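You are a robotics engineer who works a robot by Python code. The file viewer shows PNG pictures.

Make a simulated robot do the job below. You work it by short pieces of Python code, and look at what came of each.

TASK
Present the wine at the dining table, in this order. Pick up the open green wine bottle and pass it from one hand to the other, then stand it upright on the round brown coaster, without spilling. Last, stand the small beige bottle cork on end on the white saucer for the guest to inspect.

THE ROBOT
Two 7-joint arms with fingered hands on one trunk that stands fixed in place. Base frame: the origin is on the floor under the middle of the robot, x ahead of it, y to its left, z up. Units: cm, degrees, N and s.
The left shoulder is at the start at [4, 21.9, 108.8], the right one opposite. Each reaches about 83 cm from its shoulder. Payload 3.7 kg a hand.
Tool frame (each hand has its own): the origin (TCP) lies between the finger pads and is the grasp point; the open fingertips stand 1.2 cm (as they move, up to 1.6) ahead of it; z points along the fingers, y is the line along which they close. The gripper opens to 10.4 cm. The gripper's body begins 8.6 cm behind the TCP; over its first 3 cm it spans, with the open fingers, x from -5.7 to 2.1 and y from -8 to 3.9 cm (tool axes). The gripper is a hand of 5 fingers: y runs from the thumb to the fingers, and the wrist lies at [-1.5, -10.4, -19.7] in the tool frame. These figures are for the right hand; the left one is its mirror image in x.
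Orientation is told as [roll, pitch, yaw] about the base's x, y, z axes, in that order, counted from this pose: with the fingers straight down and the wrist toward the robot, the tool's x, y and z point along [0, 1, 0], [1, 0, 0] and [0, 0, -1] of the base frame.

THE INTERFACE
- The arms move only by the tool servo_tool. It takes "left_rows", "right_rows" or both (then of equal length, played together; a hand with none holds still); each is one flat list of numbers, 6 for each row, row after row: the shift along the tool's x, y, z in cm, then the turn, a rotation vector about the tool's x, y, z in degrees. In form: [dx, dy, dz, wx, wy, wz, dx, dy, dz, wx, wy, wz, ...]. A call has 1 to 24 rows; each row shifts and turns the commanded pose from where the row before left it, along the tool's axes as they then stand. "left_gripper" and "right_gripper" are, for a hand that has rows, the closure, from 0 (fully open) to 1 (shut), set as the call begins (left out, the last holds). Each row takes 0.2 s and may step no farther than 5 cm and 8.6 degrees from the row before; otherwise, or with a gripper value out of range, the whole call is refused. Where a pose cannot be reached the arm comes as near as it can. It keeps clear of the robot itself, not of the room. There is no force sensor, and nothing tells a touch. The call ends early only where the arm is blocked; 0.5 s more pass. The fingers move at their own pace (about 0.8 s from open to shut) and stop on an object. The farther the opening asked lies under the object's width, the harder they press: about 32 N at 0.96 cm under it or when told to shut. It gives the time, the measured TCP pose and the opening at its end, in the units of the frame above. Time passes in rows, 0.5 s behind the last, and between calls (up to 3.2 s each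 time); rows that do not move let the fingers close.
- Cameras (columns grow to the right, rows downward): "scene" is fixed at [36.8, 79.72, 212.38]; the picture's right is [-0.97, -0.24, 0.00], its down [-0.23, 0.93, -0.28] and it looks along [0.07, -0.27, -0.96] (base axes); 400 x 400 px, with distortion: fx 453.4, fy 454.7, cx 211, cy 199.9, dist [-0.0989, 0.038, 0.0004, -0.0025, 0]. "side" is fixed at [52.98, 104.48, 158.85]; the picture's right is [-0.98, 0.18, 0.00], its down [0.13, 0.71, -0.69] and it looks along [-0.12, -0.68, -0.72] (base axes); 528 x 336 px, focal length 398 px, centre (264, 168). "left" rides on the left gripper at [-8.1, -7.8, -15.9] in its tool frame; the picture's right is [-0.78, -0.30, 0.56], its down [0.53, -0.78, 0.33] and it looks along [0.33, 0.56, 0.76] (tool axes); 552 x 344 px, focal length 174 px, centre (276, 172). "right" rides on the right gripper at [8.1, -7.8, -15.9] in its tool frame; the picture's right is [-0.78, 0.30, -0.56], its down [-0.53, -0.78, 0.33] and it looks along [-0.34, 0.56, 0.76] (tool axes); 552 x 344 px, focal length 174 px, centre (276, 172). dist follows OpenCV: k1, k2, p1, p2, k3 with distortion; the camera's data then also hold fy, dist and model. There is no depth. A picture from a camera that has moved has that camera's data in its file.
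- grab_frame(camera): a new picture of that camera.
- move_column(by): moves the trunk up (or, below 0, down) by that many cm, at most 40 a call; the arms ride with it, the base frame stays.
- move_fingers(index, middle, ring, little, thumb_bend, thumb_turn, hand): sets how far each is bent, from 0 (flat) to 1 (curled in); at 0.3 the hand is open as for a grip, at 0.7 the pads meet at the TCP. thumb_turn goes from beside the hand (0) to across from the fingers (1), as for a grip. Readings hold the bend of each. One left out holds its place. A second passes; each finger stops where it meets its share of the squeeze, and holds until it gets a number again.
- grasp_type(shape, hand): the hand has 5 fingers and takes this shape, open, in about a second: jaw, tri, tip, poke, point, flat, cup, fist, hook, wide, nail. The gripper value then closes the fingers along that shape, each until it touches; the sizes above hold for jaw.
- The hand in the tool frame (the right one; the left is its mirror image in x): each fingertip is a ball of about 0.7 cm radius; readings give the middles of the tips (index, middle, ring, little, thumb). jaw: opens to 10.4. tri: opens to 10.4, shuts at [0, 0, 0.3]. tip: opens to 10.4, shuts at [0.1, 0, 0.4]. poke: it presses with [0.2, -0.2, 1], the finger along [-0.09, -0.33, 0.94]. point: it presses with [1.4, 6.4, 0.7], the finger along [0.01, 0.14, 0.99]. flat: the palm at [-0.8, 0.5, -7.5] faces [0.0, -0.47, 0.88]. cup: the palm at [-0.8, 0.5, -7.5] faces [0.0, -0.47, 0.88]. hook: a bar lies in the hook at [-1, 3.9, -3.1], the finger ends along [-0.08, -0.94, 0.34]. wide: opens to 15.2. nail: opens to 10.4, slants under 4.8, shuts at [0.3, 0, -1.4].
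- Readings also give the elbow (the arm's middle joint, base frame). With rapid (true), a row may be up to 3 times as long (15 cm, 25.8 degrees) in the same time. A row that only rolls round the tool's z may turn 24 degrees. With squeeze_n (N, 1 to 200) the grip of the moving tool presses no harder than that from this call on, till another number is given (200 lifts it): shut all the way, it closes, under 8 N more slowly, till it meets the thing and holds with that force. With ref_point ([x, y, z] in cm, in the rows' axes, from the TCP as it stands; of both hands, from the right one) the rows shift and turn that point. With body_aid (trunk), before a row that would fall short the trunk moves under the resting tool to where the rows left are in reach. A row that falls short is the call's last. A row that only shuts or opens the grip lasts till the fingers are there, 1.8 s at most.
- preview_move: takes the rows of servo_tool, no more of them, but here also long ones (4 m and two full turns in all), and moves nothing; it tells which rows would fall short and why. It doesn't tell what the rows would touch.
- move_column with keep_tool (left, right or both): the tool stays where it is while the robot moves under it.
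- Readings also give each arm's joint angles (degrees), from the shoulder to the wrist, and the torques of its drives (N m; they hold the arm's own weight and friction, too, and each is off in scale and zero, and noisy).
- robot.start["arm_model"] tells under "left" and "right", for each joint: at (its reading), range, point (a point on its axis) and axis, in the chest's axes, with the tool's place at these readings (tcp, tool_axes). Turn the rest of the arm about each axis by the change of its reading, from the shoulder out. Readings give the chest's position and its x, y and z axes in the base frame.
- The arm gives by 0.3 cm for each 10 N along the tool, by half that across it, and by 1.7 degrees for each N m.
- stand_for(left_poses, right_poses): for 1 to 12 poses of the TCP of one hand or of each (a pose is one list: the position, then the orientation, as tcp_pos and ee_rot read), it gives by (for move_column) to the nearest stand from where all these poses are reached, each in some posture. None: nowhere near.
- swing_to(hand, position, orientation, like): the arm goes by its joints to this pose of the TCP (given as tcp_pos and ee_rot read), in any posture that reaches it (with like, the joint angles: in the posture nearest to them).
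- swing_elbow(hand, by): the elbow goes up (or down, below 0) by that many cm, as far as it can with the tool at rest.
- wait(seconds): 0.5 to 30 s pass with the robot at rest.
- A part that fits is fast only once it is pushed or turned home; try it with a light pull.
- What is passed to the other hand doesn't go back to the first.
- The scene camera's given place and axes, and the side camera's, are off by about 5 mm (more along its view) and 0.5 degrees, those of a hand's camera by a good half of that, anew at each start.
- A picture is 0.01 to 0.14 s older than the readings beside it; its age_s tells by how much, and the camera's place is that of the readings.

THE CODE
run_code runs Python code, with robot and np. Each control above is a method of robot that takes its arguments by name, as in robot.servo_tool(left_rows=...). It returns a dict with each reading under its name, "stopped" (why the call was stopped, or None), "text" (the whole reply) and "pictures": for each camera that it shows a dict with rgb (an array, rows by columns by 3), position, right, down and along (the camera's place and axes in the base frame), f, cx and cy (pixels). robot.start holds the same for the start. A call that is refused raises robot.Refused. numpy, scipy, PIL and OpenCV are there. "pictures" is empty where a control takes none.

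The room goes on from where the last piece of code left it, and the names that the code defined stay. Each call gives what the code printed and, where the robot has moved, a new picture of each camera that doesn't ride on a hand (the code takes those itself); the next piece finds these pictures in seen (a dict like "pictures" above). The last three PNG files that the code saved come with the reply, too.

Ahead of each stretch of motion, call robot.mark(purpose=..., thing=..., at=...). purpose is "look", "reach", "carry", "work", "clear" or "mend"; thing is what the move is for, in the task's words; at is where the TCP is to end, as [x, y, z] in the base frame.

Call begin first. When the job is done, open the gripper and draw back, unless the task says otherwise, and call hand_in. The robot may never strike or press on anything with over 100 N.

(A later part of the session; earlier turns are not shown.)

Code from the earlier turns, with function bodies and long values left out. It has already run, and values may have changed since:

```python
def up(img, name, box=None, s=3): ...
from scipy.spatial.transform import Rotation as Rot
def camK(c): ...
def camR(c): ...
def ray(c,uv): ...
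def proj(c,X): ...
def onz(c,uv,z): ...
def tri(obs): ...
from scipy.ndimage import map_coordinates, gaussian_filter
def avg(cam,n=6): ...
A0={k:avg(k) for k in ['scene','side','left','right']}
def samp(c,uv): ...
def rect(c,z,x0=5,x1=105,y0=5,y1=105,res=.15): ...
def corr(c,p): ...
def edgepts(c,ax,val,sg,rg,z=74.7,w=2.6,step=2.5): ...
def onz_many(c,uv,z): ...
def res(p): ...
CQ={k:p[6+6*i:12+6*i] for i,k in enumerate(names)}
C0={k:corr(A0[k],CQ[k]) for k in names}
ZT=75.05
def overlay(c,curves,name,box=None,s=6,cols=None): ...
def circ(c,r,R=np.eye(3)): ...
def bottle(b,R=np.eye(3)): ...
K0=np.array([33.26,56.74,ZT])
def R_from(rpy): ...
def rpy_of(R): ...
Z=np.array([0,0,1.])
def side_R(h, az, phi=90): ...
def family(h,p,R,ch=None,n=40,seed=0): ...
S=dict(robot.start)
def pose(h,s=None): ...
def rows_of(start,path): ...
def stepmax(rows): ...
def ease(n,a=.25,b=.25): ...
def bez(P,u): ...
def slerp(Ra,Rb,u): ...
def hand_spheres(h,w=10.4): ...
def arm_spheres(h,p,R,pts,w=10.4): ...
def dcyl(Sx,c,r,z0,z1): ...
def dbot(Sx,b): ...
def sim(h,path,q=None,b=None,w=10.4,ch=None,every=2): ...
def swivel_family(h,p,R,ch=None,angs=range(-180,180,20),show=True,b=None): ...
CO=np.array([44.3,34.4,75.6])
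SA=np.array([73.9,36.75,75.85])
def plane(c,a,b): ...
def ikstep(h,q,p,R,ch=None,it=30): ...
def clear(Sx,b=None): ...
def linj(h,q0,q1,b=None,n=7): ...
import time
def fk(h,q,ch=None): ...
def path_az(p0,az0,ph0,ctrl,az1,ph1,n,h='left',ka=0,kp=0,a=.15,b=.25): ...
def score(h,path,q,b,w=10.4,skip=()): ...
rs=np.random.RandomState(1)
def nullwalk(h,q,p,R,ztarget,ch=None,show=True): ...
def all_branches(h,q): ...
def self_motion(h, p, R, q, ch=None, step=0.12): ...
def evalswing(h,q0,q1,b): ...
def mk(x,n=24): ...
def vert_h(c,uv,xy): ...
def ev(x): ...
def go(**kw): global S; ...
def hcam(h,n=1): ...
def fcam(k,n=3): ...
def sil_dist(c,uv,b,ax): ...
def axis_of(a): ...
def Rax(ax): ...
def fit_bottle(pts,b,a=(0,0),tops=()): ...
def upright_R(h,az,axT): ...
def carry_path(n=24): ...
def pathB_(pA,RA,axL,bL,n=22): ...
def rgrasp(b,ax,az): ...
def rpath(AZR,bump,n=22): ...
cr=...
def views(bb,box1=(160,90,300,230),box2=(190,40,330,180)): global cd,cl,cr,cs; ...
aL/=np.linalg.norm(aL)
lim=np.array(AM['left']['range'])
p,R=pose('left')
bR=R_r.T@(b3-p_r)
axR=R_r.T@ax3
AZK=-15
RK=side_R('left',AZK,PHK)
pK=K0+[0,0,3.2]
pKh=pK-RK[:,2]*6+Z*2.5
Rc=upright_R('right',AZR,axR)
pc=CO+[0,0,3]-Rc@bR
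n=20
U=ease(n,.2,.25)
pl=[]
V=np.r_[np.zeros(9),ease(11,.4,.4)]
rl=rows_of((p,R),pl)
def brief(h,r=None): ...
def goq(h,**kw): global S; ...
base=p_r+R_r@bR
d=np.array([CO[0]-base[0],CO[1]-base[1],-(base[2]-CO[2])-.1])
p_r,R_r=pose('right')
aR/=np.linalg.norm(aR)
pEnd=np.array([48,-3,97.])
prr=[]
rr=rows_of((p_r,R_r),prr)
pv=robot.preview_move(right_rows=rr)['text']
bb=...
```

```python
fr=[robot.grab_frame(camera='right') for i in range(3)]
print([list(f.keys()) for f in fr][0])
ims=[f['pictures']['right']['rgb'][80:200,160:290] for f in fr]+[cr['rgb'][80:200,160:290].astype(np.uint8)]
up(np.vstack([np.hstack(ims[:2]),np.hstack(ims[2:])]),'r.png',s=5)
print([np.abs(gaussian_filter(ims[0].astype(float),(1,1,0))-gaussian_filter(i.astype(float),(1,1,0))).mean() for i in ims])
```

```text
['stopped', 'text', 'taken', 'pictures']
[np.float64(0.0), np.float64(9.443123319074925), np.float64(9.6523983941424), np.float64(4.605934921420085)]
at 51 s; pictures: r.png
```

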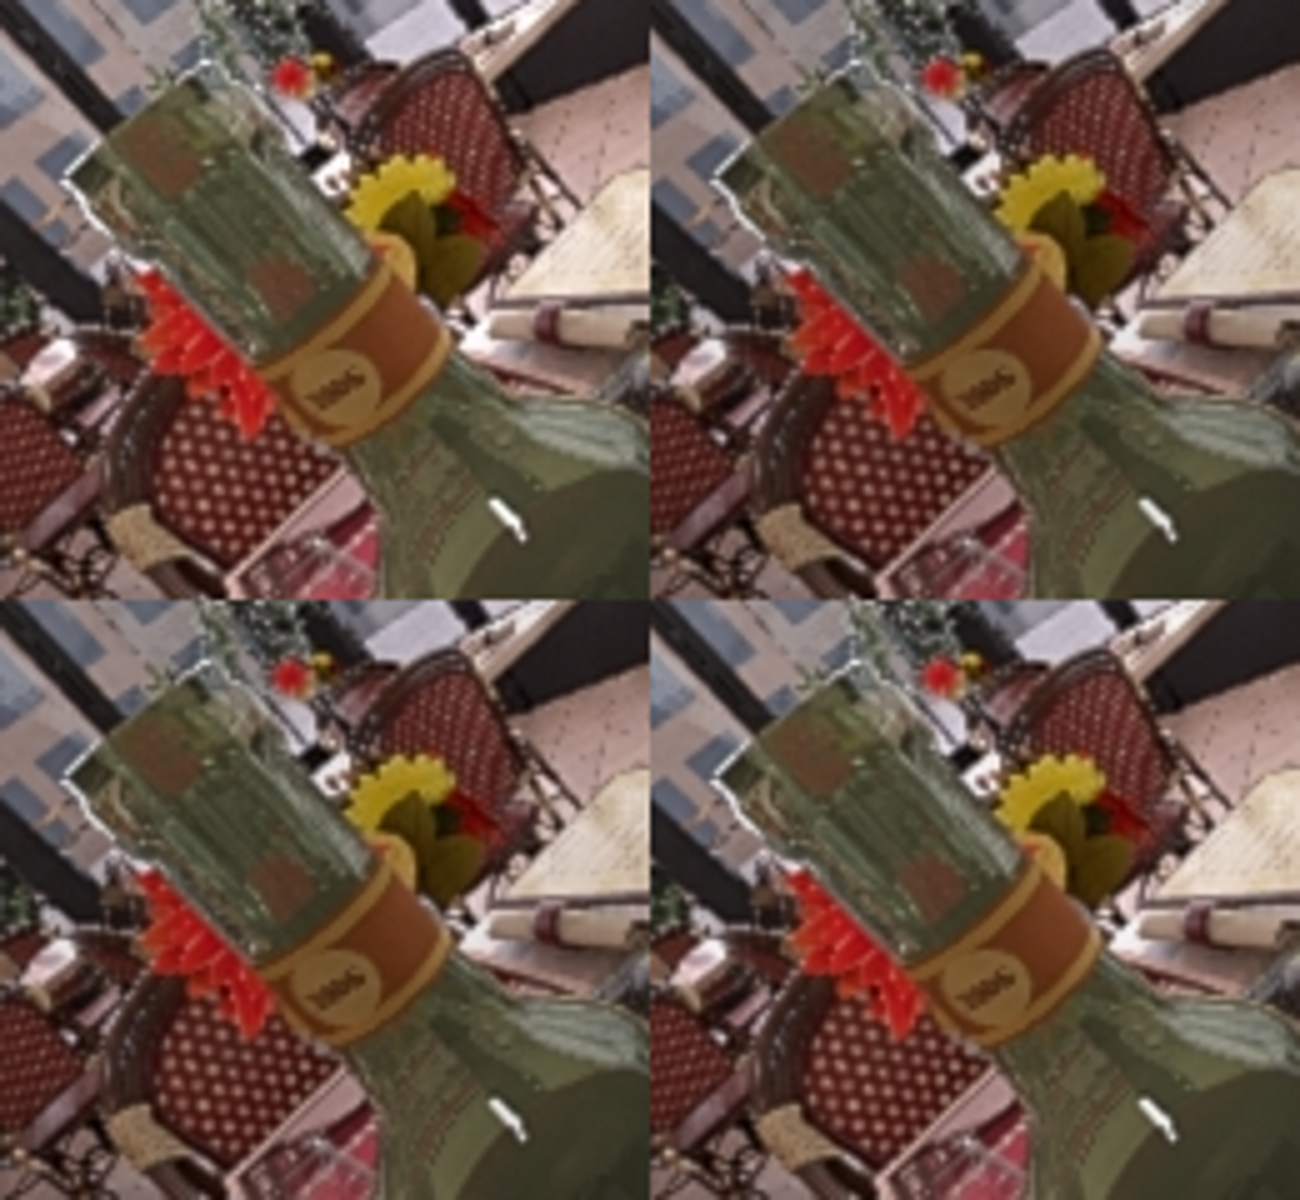

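```python
goq('right',right_rows=rr)
robot.mark(purpose='reach',thing='small beige bottle cork',at=[float(v) for v in pK])
S=robot.grasp_type(shape='tip',hand='left'); print(S['text'])
cl=hcam('left',1); cr=hcam('right',1)
kk=[circ(K0,1.05),circ(K0+[0,0,4.3],1.05)]
overlay(cl,kk,'l.png',box=(180,110,400,300),s=6)
cd=corr(robot.grab_frame(camera='side')['pictures']['side'],CQ['side'])
overlay(cd,kk,'side.png',box=(280,170,420,290),s=8)
overlay(cr,bottle(CO)+[circ(CO,5)],'r.png',s=2.5)
```

```text
57.3 None [47.88, -2.96, 96.82] [72.4, -4.6, 19.0] 9.41 [102.7, 48.6, -122.8, 103.7, -141.8, -21.6, -55.2] [13.52, -0.98, 6.96, -0.36, 0.24, -0.84, -0.18] [25.75, -44.58, 112.77]
t: 58.6
left_tcp_pos: [28.96, 57.61, 85.26]
left_ee_rot: [-45.0, 0.0, 74.8]
left_width: 10.42
left_shape: tip
left_bend: [0.31, 0.92, 0.94, 0.93, 0.33, 0.97]
left_fingertips: [[0.0, 5.82, 0.23], [0.9, -0.39, -4.7], [2.5, -0.65, -5.3], [3.61, -0.86, -5.68], [0.01, -5.91, 0.18]]
left_joint angles: [104.2, 135.6, -116.1, 123.8, 37.4, -34.5, 102.8]
left_joint torques: [-3.63, -3.21, 7.55, 2.32, -0.37, 0.85, -0.02]
left_elbow: [-16.45, 45.65, 102.59]
right_tcp_pos: [47.88, -2.95, 96.81]
right_ee_rot: [72.4, -4.6, 19.0]
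right_width: 9.41
right_shape: jaw
right_bend: [0.31, 0.3, 0.3, 0.31, 0.35, 0.97]
right_fingertips: [[0.51, 5.84, 0.28], [-1.05, 5.87, 0.39], [-2.77, 6.01, -0.05], [-4.24, 5.69, -1.9], [0.05, -5.97, 0.11]]
right_joint angles: [102.6, 48.6, -122.8, 103.7, -141.8, -21.6, -55.2]
right_joint torques: [13.62, -0.29, 6.95, 0.05, 0.22, -0.8, -0.17]
right_elbow: [25.75, -44.58, 112.77]
trunk travel left (down, up): [-32.5, 14.6]
chest position: [0.08, 0.01, 108.63]
chest axes: [[1.0, 0.0, 0.0002], [0.0, 1.0, -0.0009], [-0.0002, 0.0009, 1.0]]
at 62 s; pictures: scene, side, l.png, side.png, r.png
```

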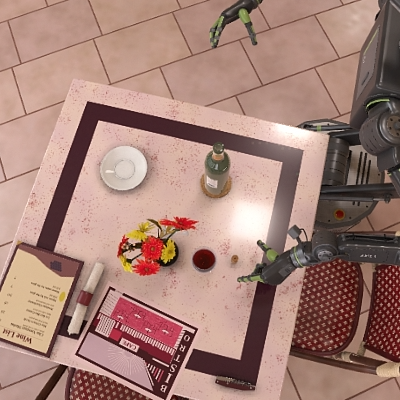

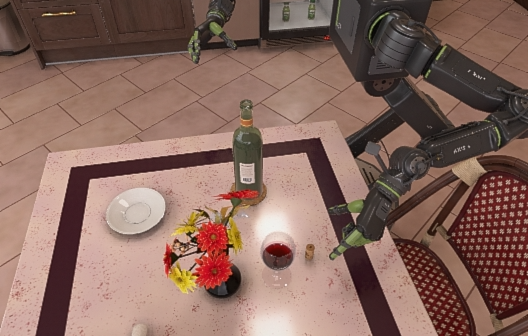

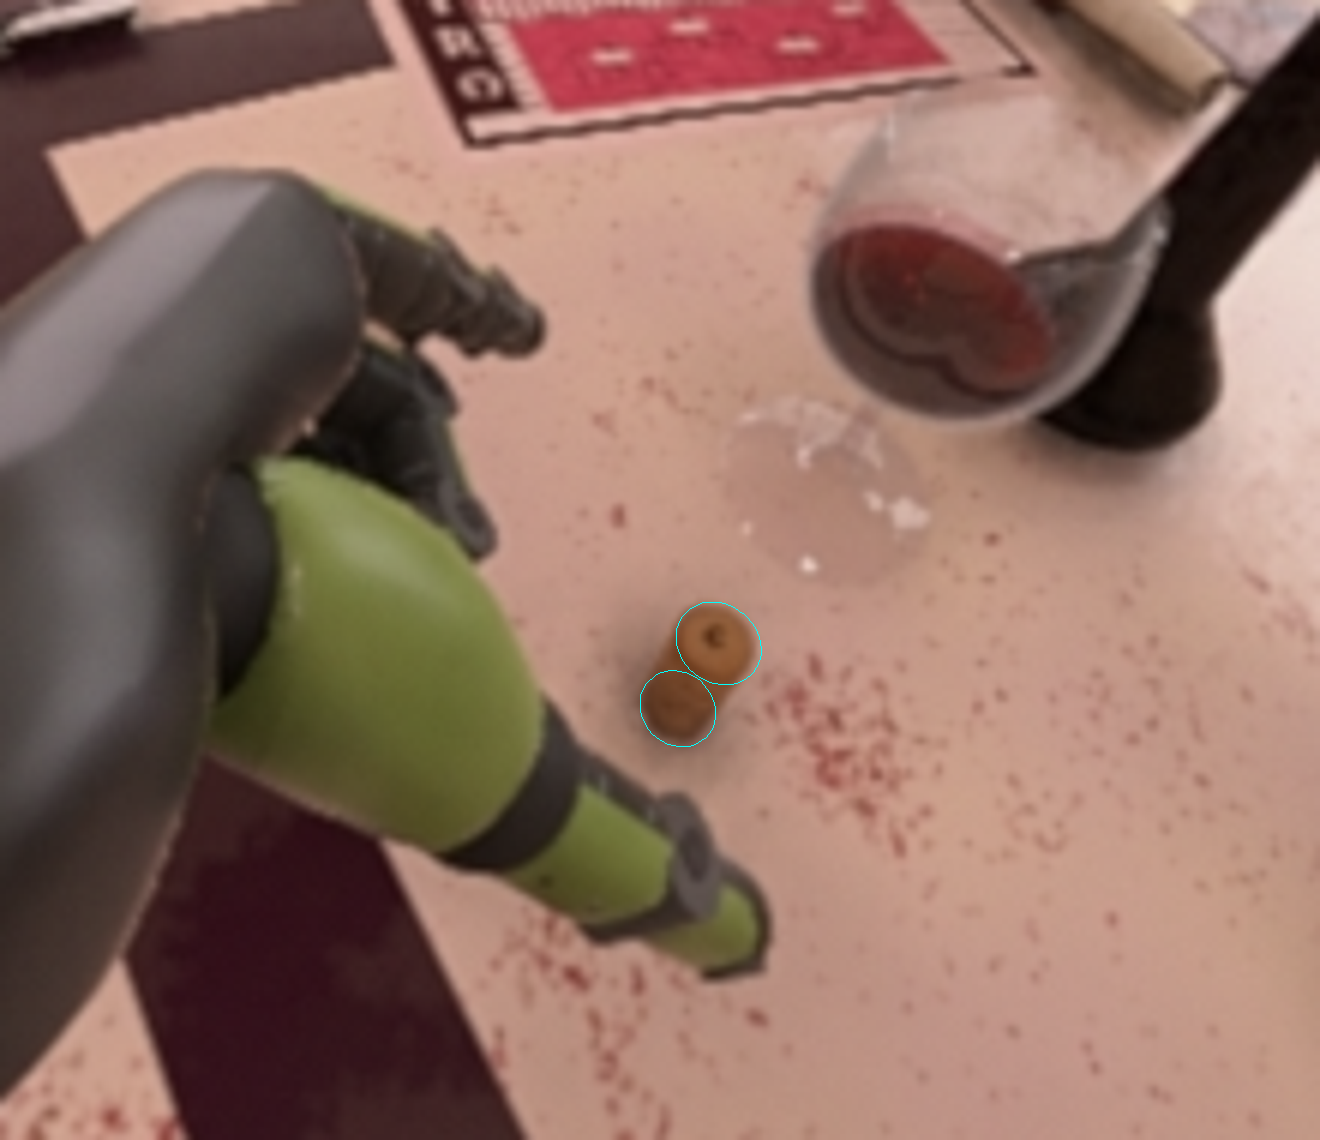

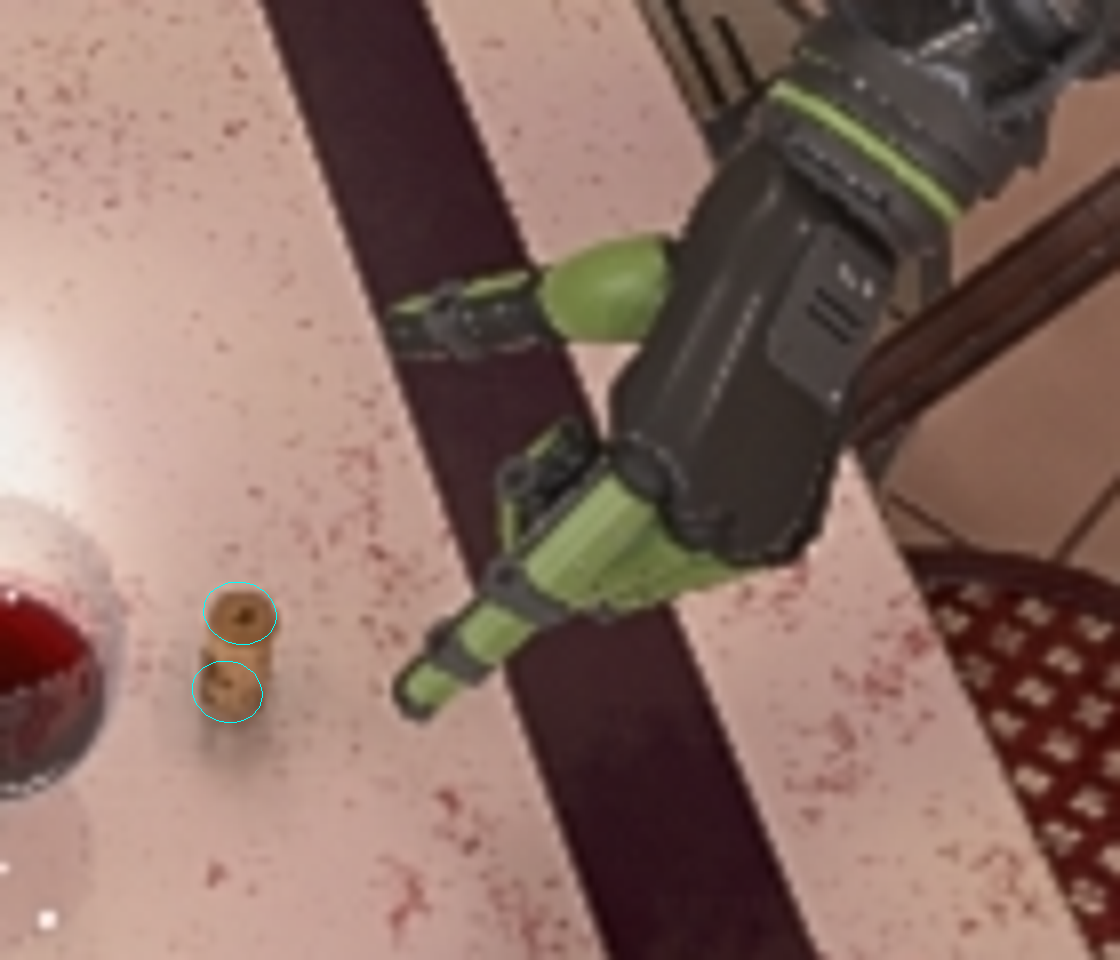

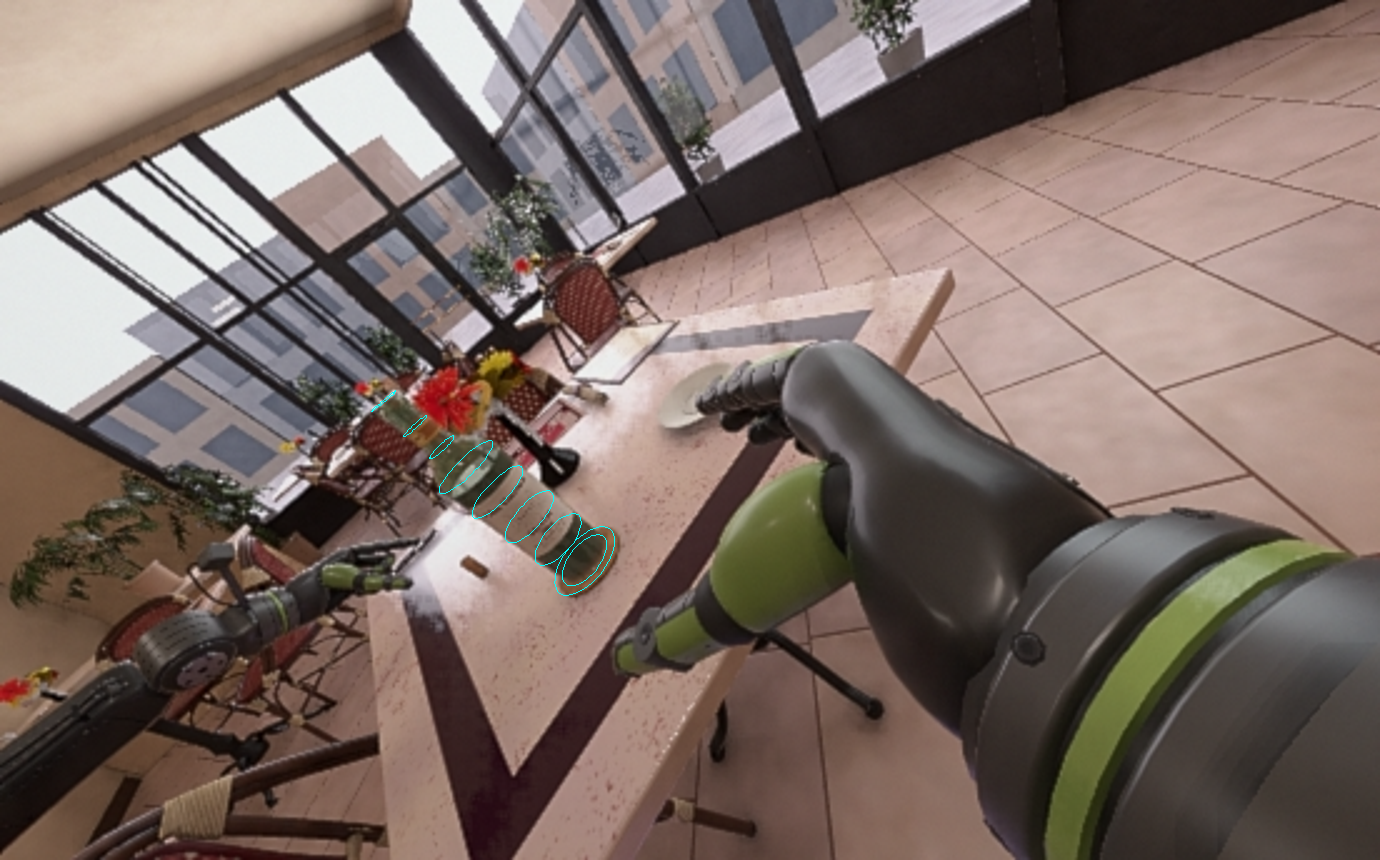

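```python
Kt,r_=tri([(cl,(180+715/6,110+641/6)),(cd,(280+242/8,170+617/8)),(C0['scene'],(180+438/8,230+226/8))]); print(Kt,r_)
print(onz(cl,(180+715/6,110+641/6),ZT+4.3),onz(cl,(180+677/6,110+707/6),ZT+.1))
K0=np.array([33.2,56.8,ZT]); PHK=50; RK=side_R('left',AZK,PHK); PIN=np.array([0,0,.4]); HK=3.1
pK=K0+[0,0,HK]-RK@PIN
p,R=pose('left')
pl=[(bez([p,p+(pK-p)*.35+[.4,-.3,0],pK-RK[:,2]*2.2+Z*.5,pK],u),slerp(R,RK,min(1,u*1.5))) for u in ease(9,.3,.5)]
rl=rows_of((p,R),pl); pv=robot.preview_move(left_rows=rl)['text']; print(pv)
def snap(k): 
    c=robot.grab_frame(camera=k)['pictures'][k]
    if k in('scene','side'): return corr(c,CQ[k])
    Ra=camR(A0[k]); Rb=camR(c); q=CQ[k]; return corr(c,np.r_[Rb.T@Ra@q[:3],Rb.T@Ra@q[3:]])
def tipsW(h='left'):
    p,R=pose(h); return [p+R@np.array(S[h+'_fingertips'][i]) for i in (0,4)]
def ball(c,X,r=.7):
    v=X-c['position']; v/=np.linalg.norm(v); a=np.cross(v,Z); a/=np.linalg.norm(a); return circ(X,r,np.c_[a,np.cross(v,a),v])
if pv.startswith('every'):
    robot.mark(purpose='reach',thing='small beige bottle cork',at=[float(v) for v in pK])
    goq('left',left_rows=rl,left_gripper=.52); print(S['left_fingertips'],pK)
    cl=snap('left'); cd=snap('side'); cs=snap('scene'); kk=[circ(K0,1.05),circ(K0+[0,0,4.3],1.05)]
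    cols=[(0,255,255)]*2+[(255,255,0)]*2
    overlay(cl,kk+[ball(cl,t) for t in tipsW()],'l.png',box=(230,150,340,260),s=10,cols=cols)
    overlay(cd,kk+[ball(cd,t) for t in tipsW()],'side.png',box=(285,215,355,280),s=14,cols=cols)
    overlay(cs,kk+[ball(cs,t) for t in tipsW()],'scene.png',box=(210,230,280,290),s=14,cols=cols)
```

```text
[33.26 56.84 79.27] [array([ 0.1, -0.1]), array([-0.2,  0.1]), array([0.2, 0. ])]
[33.2  56.82 79.35] [33.21 56.75 75.15]
every row is in reach
left fingertips at the last pose, as now bent (base frame): [[34.7, 62.6, 78.1], [28.9, 57.7, 80.6], [27.3, 57.8, 79.9], [26.0, 58.1, 79.4], [31.7, 51.2, 78.1]]
67.3 None [32.91, 57.07, 78.26] [-49.6, 0.1, 75.1] 4.94 [124.0, 136.3, -137.3, 114.8, 21.3, -29.9, 107.6] [-0.89, -7.72, 6.94, 3.83, -0.39, 0.97, -0.03] [-13.38, 44.8, 95.32]
[[0.07, 3.07, 0.37], [0.91, -0.35, -4.73], [2.47, -0.69, -5.56], [3.58, -0.84, -6.25], [0.0, -3.37, 0.42]] [32.9  56.88 78.41]
at 70 s; pictures: scene, side, l.png, side.png, scene.png
```

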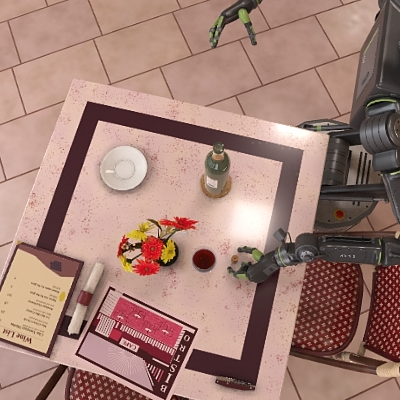

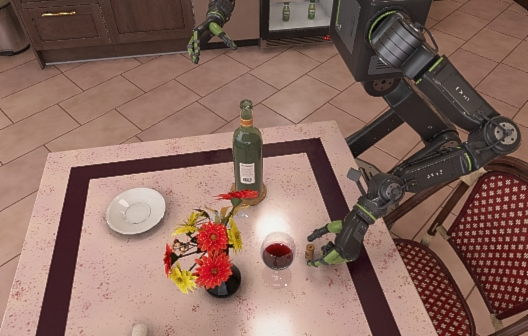

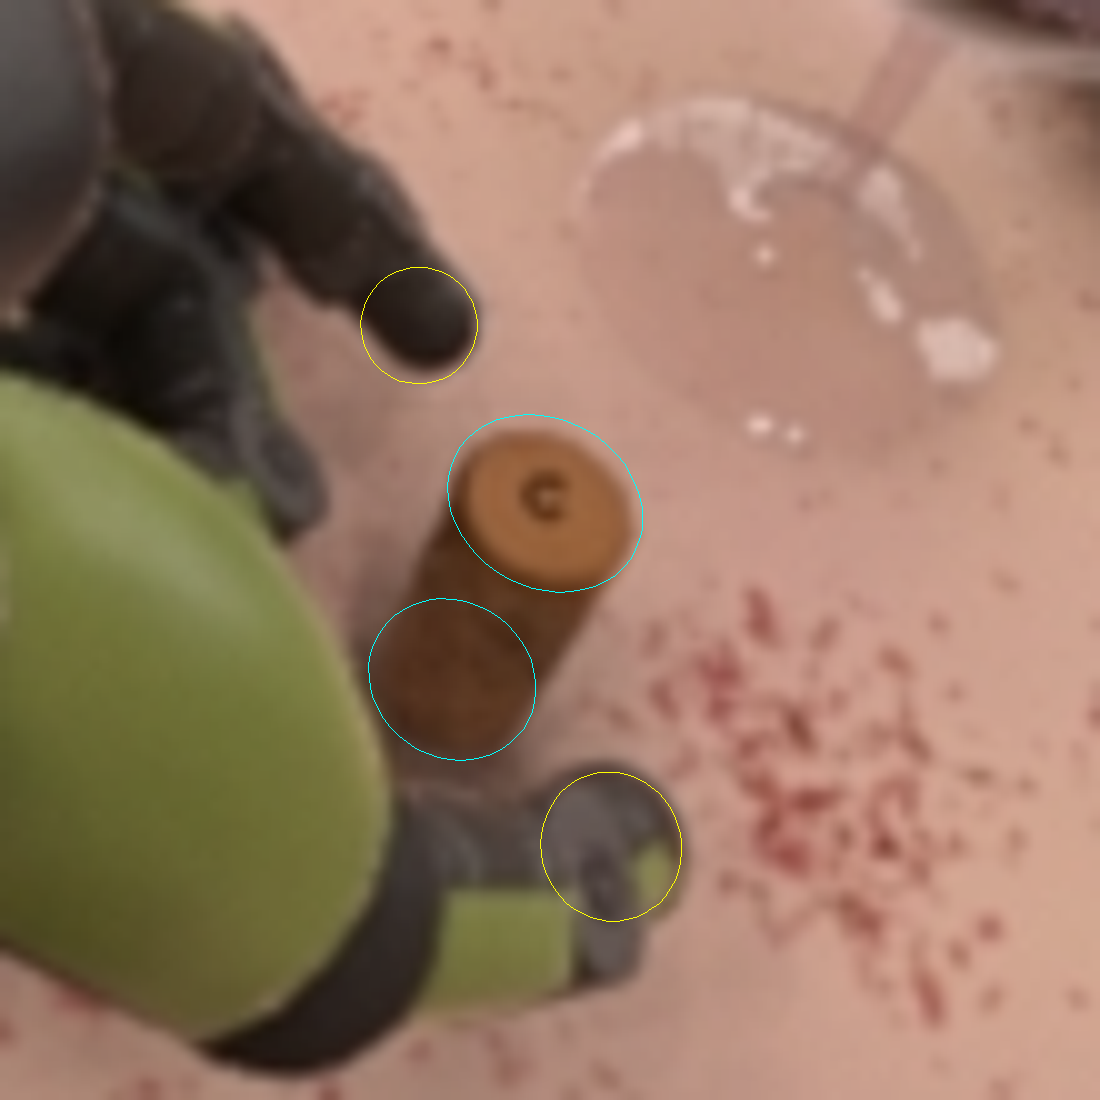

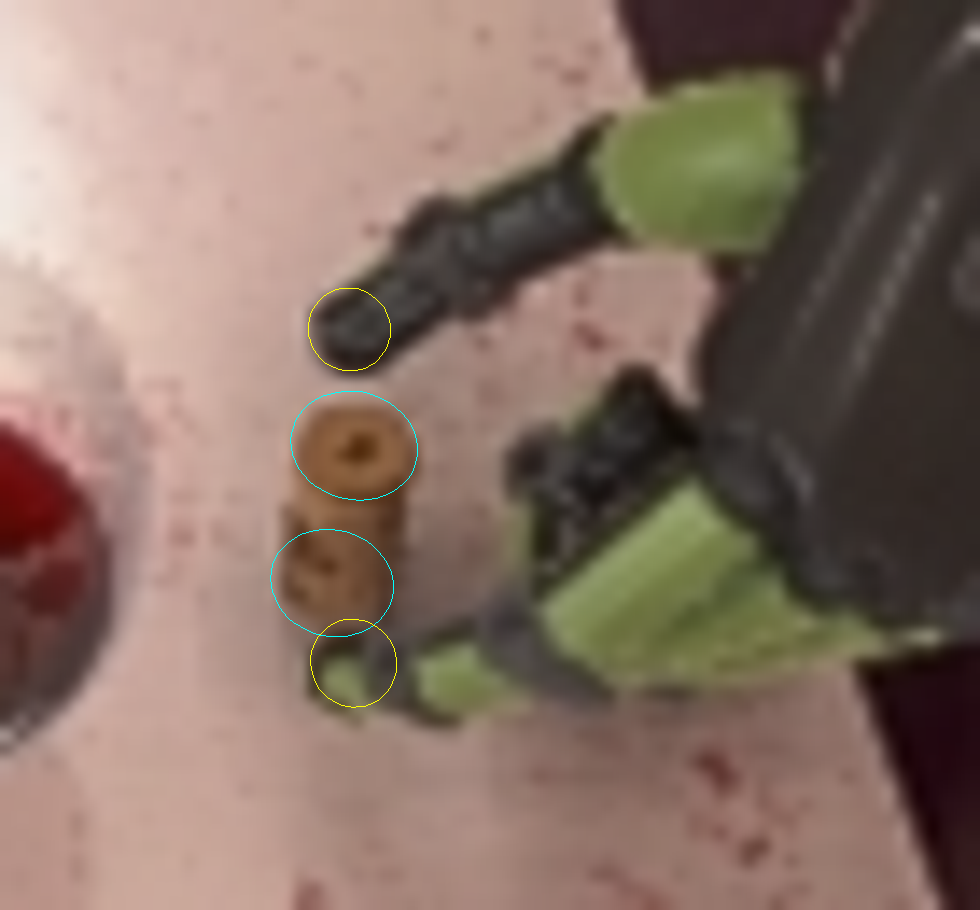

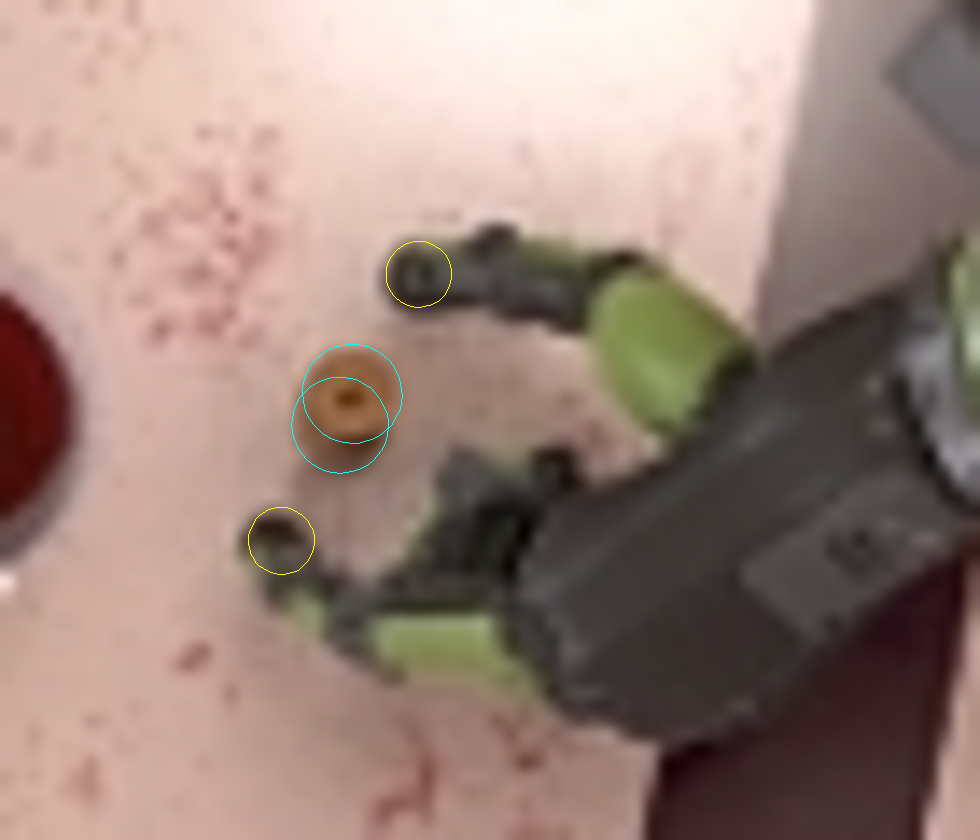

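```python
goq('left',left_rows=[0]*12,left_gripper=1,squeeze_n=6); print(S['left_fingertips'],S['left_bend'])
cl=snap('left'); cd=snap('side')
overlay(cl,kk+[ball(cl,t) for t in tipsW()],'l.png',box=(230,150,340,260),s=10,cols=cols)
overlay(cd,kk+[ball(cd,t) for t in tipsW()],'side.png',box=(285,215,355,280),s=14,cols=cols)
```

```text
74.0 None [32.94, 57.06, 78.27] [-49.6, 0.1, 75.1] 1.55 [124.1, 136.3, -137.3, 114.8, 21.3, -30.0, 107.6] [-1.38, -7.35, 7.08, 4.13, -0.37, 0.87, 0.0] [-13.38, 44.8, 95.32]
[[-0.15, 1.23, 0.36], [0.92, -0.27, -5.45], [2.51, -0.73, -6.22], [3.66, -0.7, -6.82], [0.02, -1.81, 0.32]] [0.66, 0.98, 1.0, 1.0, 0.62, 1.0]
at 76 s; pictures: scene, side, l.png, side.png
```

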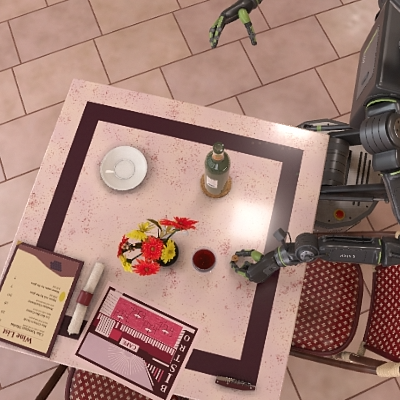

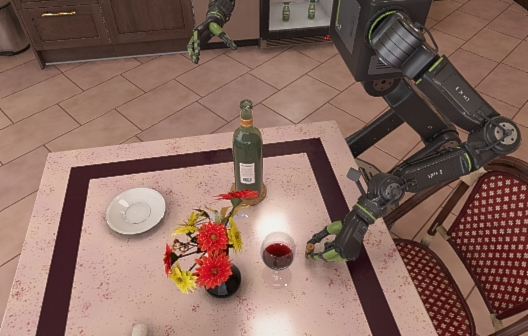

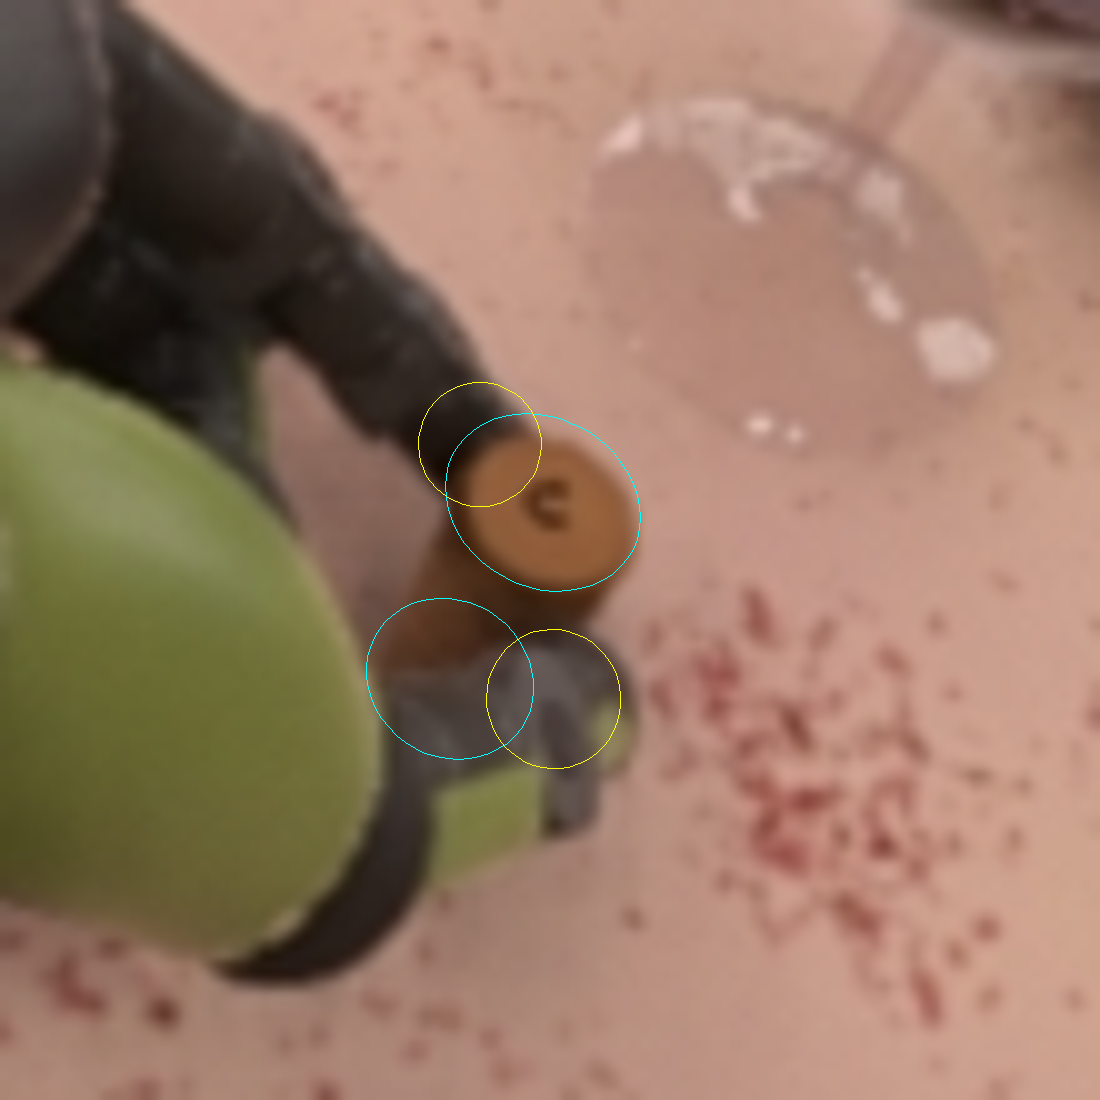

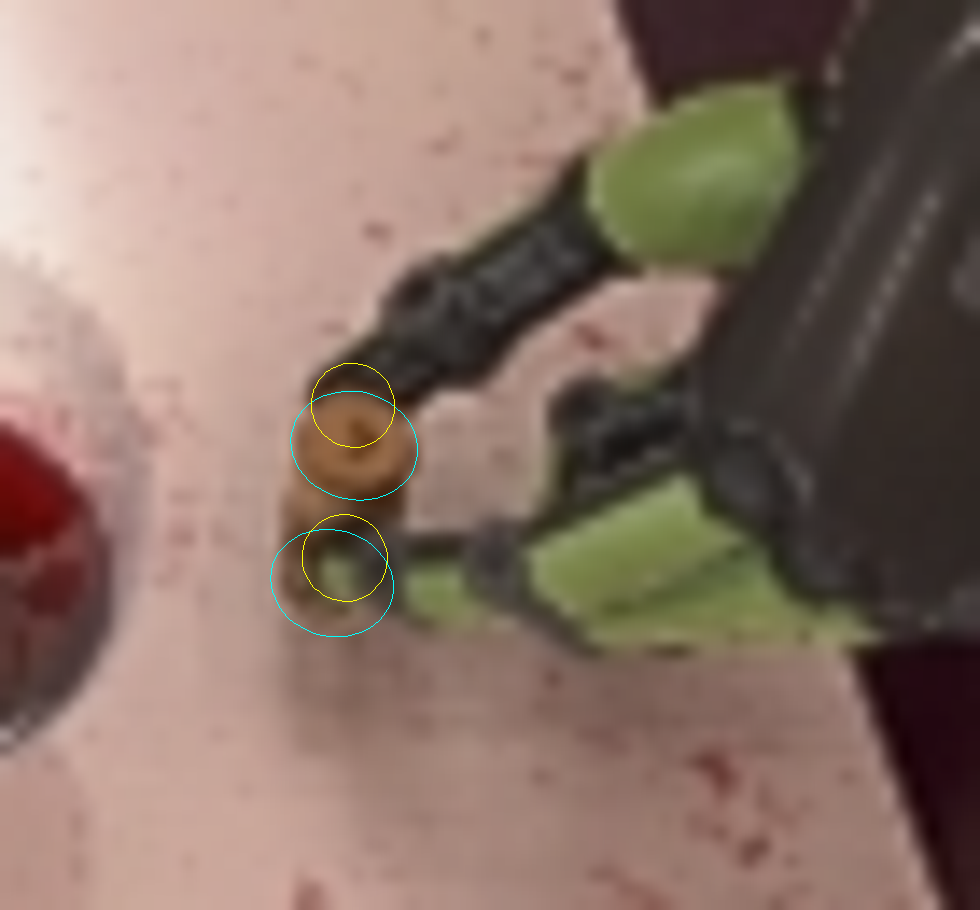

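```python
p,R=pose('left'); kL=R.T@(K0+[0,-.05,0]-p); kAx=R.T@Z; print(kL,kAx); refK=cl
CH=np.array(S['chest position']); q_now=np.array(S['left_joint angles']); CB=np.array([44.2,34.5,75.6])
_hs=hand_spheres
def hand_spheres(h,w=10.4):
    L=_hs(h,w)
    if h=='left' and w<6:
        for k,xx in ((1,1.1),(2,2.7),(3,4.1)):
            L[4*k:4*k+3]=[[xx,-.5,-5.3-.4*k,.8],[xx,.7,-3.3-.4*k,.9],[xx,2.8,-4.1-.3*k,1.]]
        L=np.vstack([L,[*(kL+kAx*1),1.3]])
    return L
def yawR(az): return Rot.from_euler('z',az-AZK,degrees=True).as_matrix()@R
def leg1(pV,azV,c1,c2,n=24,kk_=0):
    return [(bez([p,p+c1,pV+c2,pV],u),yawR(AZK+(azV-AZK)*u+kk_*4*u*(1-u))) for u in ease(n,.3,.2)]
def leg2(pV,azV,azS,n=14,hov=3):
    RS=yawR(azS); pS=SA+Z*hov-RS@kL
    return [(bez([pV,pV+(pS-pV)*[.6,.5,.15],pS+Z*7-[1,0,0],pS],u),yawR(azV+(azS-azV)*u)) for u in ease(n,.25,.35)]+[(pS-Z*hov,RS)]
pV=np.array([62,27,106.]); azV=5
l1=leg1(pV,azV,[0,0,32],[-22,14,14]); print(stepmax(rows_of((p,R),l1)))
q1=sim('left',l1,w=2,b=CB)
q2=nullwalk('left',q1,*l1[-1],60)
sim('left',leg2(pV,azV,16),q=q2,w=2,b=CB);
print(robot.preview_move(left_rows=rows_of((p,R),l1))['text'])
```

```text
[ 2.24 -0.23  2.34] [-0.76 -0.   -0.65]
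(np.float64(3.87), np.float64(1.11))
0 [32.9 57.1 78.7] [ 123.  136. -136.  115.   22.  -30.  108.] el [-13.  45.  96.] wr [15. 51. 90.] 0.0 {'table': 0.1, 'glass': 3.2, 'flow': 12.3, 'cork': -2.3, 'bottle': 19.3, 'chair': 6.1}
2 [33.  57.  81.6] [ 120.  135. -131.  118.   26.  -34.  108.] el [-14.  45.  97.] wr [15. 51. 93.] 0.0 {'table': 3.0, 'glass': 3.2, 'flow': 11.2, 'cork': -1.4, 'bottle': 19.2, 'chair': 6.8}
4 [33.1 56.6 87. ] [ 115.  133. -120.  124.   32.  -41.  108.] el [-14.  46.  99.] wr [15. 50. 99.] 0.0 {'table': 8.4, 'glass': 3.2, 'flow': 10.5, 'cork': 4.0, 'bottle': 18.8, 'chair': 8.3}
6 [33.8 55.4 94.1] [ 112.  129. -106.  130.   41.  -53.  109.] el [-13.  48. 101.] wr [ 16.  48. 106.] 0.0 {'table': 15.5, 'glass': 3.3, 'flow': 9.4, 'cork': 11.1, 'bottle': 17.4, 'chair': 10.4}
8 [ 35.1  53.2 101.1] [113. 122. -94. 134.  49. -69. 112.] el [-10.  50. 103.] wr [ 18.  45. 113.] 0.0 {'table': 22.5, 'glass': 7.0, 'flow': 8.0, 'cork': 18.3, 'bottle': 15.4, 'chair': 13.8}
10 [ 37.1  50.2 106.4] [115. 110. -86. 135.  53. -85. 119.] el [ -4.  52. 105.] wr [ 20.  42. 118.] 0.0 {'table': 27.8, 'glass': 12.1, 'flow': 7.1, 'cork': 24.3, 'bottle': 13.3, 'chair': 19.1}
12 [ 39.8  46.5 110. ] [116.  96. -82. 134.  54. -97. 127.] el [  3.  53. 108.] wr [ 23.  37. 122.] 0.0 {'table': 28.5, 'glass': 16.7, 'flow': 8.0, 'cork': 29.2, 'bottle': 9.7, 'chair': 25.7}
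14 [ 43.4  42.3 111.9] [ 116.   82.  -82.  130.   53. -106.  136.] el [ 10.  53. 112.] wr [ 27.  33. 124.] 0.0 {'table': 28.6, 'glass': 20.7, 'flow': 10.1, 'cork': 33.3, 'bottle': 6.1, 'chair': 30.6}
16 [ 47.9  37.8 112.1] [ 114.   68.  -84.  124.   51. -111.  145.] el [ 16.  50. 114.] wr [ 32.  27. 124.] 0.0 {'table': 28.6, 'glass': 23.9, 'flow': 13.1, 'cork': 33.3, 'bottle': 4.4, 'chair': 32.6}
18 [ 53.3  33.2 110.6] [ 110.   55.  -87.  115.   48. -112.  152.] el [ 23.  46. 116.] wr [ 38.  22. 122.] 0.0 {'table': 28.6, 'glass': 24.9, 'flow': 15.6, 'cork': 33.1, 'bottle': 4.3, 'chair': 32.8}
20 [ 58.7  29.2 108. ] [ 106.   43.  -90.  103.   44. -111.  157.] el [ 28.  42. 115.] wr [ 43.  18. 120.] 0.0 {'table': 28.6, 'glass': 24.5, 'flow': 18.5, 'cork': 33.3, 'bottle': 5.1, 'chair': 32.8}
22 [ 61.6  27.3 106.2] [ 103.   37.  -92.   96.   42. -109.  158.] el [ 30.  39. 115.] wr [ 47.  15. 118.] 0.0 {'table': 27.7, 'glass': 24.7, 'flow': 18.5, 'cork': 33.6, 'bottle': 7.3, 'chair': 32.8}
23 [ 62.  27. 106.] [ 103.   36.  -92.   95.   42. -108.  158.] el [ 30.  39. 115.] wr [ 47.  15. 118.] 0.0 {'table': 27.4, 'glass': 24.8, 'flow': 18.4, 'cork': 33.6, 'bottle': 7.7, 'chair': 32.8}
[ 103.   36.  -92.   95.   42. -108.  158.] [ 30.1  39.  114.6]
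[  95.   36.  -80.   95.   34. -113.  152.] [ 30.8  38.8 111.3]
limit
end [  90.   35.  -74.   95.   29. -115.  148.] [ 31.1  38.4 109.3]
0 [ 62.3  27.2 105.8] [  90.   35.  -74.   94.   29. -114.  148.] el [ 31.  38. 109.] wr [ 47.  15. 117.] 0.0 {'table': 27.3, 'glass': 21.2, 'flow': 15.9, 'cork': 29.5, 'bottle': 4.6, 'chair': 32.8}
2 [ 64.6  29.  104.1] [  89.   35.  -75.   88.   27. -109.  148.] el [ 31.  38. 109.] wr [ 50.  17. 116.] 0.0 {'table': 25.5, 'glass': 20.8, 'flow': 15.7, 'cork': 29.0, 'bottle': 3.3, 'chair': 32.8}
4 [67.8 31.7 99.8] [  85.   34.  -77.   79.   24. -101.  149.] el [ 31.  38. 107.] wr [ 54.  19. 111.] 0.0 {'table': 21.2, 'glass': 20.1, 'flow': 15.4, 'cork': 27.8, 'bottle': 0.3, 'chair': 32.8}
6 [70.4 34.2 94.3] [ 81.  31. -79.  69.  21. -93. 151.] el [ 32.  37. 105.] wr [ 57.  21. 106.] 0.0 {'table': 15.7, 'glass': 19.7, 'flow': 15.2, 'cork': 26.6, 'bottle': -1.7, 'chair': 32.8}
8 [72.2 36.  88.5] [ 77.  27. -80.  57.  19. -85. 154.] el [ 32.  34. 102.] wr [ 59.  22. 100.] 0.0 {'table': 10.0, 'glass': 20.3, 'flow': 14.3, 'cork': 26.2, 'bottle': -1.6, 'chair': 32.8}
10 [73.2 36.8 84.2] [ 74.  22. -81.  45.  18. -79. 156.] el [ 33.  32. 101.] wr [60. 23. 96.] 0.0 {'table': 5.6, 'glass': 21.9, 'flow': 14.2, 'cork': 26.8, 'bottle': -1.7, 'chair': 32.8}
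12 [73.5 36.9 82.3] [ 73.  19. -81.  39.  17. -76. 157.] el [ 33.  30. 100.] wr [61. 22. 94.] 0.0 {'table': 3.7, 'glass': 23.0, 'flow': 14.3, 'cork': 27.5, 'bottle': -1.4, 'chair': 32.8}
14 [73.5 36.9 79.1] [ 70.  16. -82.  32.  16. -72. 159.] el [33. 28. 99.] wr [61. 22. 91.] 0.0 {'table': 0.5, 'glass': 24.4, 'flow': 14.6, 'cork': 28.2, 'bottle': -0.5, 'chair': 32.8}
every row is in reach
left fingertips at the last pose, as now bent (base frame): [[62.3, 28.3, 105.9], [57.1, 26.4, 109.3], [55.5, 26.0, 108.5], [54.3, 25.8, 107.9], [62.4, 25.3, 105.9]]
at 78 s; pictures: scene, side
```

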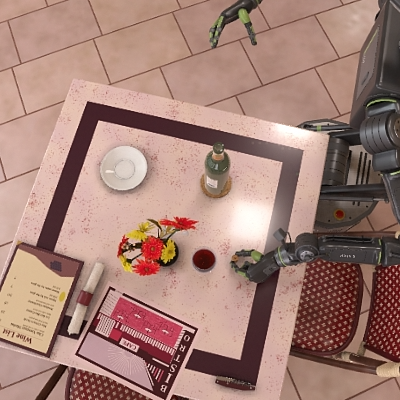

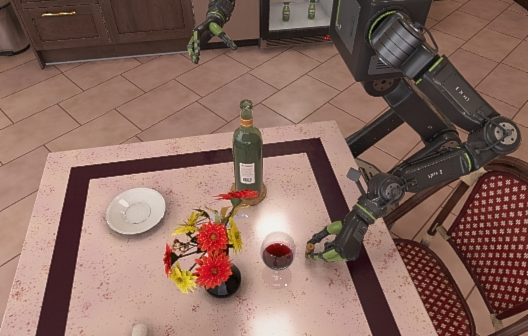

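```python
def yawR(az,dph=0): return Rot.from_euler('z',az-AZK,degrees=True).as_matrix()@R@Rot.from_euler('y',-dph,degrees=True).as_matrix()
print(yawR(-15,20)[:,2])
def leg1(x,n=24):
    pV=x[:3]; return [(bez([p,p+[0,0,x[6]],pV+x[7:10],pV],u),yawR(AZK+(x[3]-AZK)*u,x[4]*u)) for u in ease(n,.3,.2)]
def leg2(x,n=14,hov=3):
    pV=x[:3]; RS=yawR(x[5]); pS=SA+Z*hov-RS@kL
    return [(bez([pV,pV+(pS-pV)*[.4,.3,.25],pS+Z*6-[1,1,0],pS],u),yawR(x[3]+(x[5]-x[3])*min(1,u*1.4),x[4]*(1-min(1,u*1.3)))) for u in ease(n,.25,.35)]+[(pS-Z*hov,RS)]
def walk(q,pp,RR):
    q=np.array(q,float); prev=None; dmin=99; mj=99
    for i in range(100):
        a,_,pts,axs=fk('left',q); J=np.vstack([np.cross(axs,a-pts).T/30,axs.T]); nv=np.linalg.svd(J)[2][-1]
        nv=nv*-np.sign(fk('left',q+nv*.1)[2][3][2]-pts[3][2])
        dmin=min(dmin,dbot(arm_spheres('left',pp,RR,pts,2),CB)); mj=min(mj,(q-lim[:,0]).min(),(lim[:,1]-q).min())
        if prev is not None and nv@prev<0: break
        prev=nv; q2=q+nv*7
        if (q2<lim[:,0]).any() or (q2>lim[:,1]).any(): mj=0; break
        q=ikstep('left',q2,pp,RR)[0]
    return q,dmin,mj
def ev2(x):
    l1=leg1(x,14); c1,m1,_,q1,_=score('left',l1,q_now,CB,2)
    q2,d2,m2=walk(q1,*l1[-1]); l2=leg2(x,8); c3,m3,_,q3,el=score('left',l2,q2,CB,2)
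    err=np.linalg.norm(fk('left',q3)[0]-l2[-1][0]); m=min(m2,m3,m1+3)
    sc=min(c1['bottle']/6,d2/6,c3['bottle']/4.5,c1['flow']/6,c1['glass']/2.8,m/10,q3[3]/28)-err
    return sc,c1['bottle'],round(d2,1),c3['bottle'],c1['flow'],round(m1),round(m2),round(m3),q1.round(0),q2.round(0),q3.round(0),el.round(0)
xk=np.array([70,26,104,-10,0,14,34,-24,16,14.]); bs=ev2(xk); print(bs); t0=time.time(); sg2=np.array([2,3,3,6,6,2,3,3,3,3.])
while time.time()-t0<50:
    y=xk+sg2*rs.randn(10)*(rs.rand(10)<.5); y[4]=np.clip(y[4],0,25); e=ev2(y)
    if e[0]>bs[0]: xk,bs=y,e
print(xk.round(1),bs)
```

```text
[ 0.91 -0.24 -0.35]
(np.float64(0.14088408815792564), 4.7, np.float64(0.8), 3.2, 5.0, 12, 18, 18, array([ 99.,  35., -91.,  81.,  38., -85., 144.]), array([ 59.,  -5.,  -0.,  81., -34., -88.,  85.]), array([ 55.,   1.,  -0.,  36., -53., -64., 134.]), array([31., 22., 92.]))
[ 75.4  26.2 122.1   5.3  15.7  18.5  43.  -17.8  25.6  21.4] (np.float64(0.9187582315970411), 12.3, np.float64(9.2), 4.2, 6.0, 12, 14, 14, array([108.,  13., -82.,  44.,  27., -86., 141.]), array([ 90.,  -9.,   3.,  44., -53., -78., 110.]), array([ 60.,  -1.,   3.,  26., -60., -64., 141.]), array([33., 22., 95.]))
at 78 s; pictures: none, as the robot has not moved
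```

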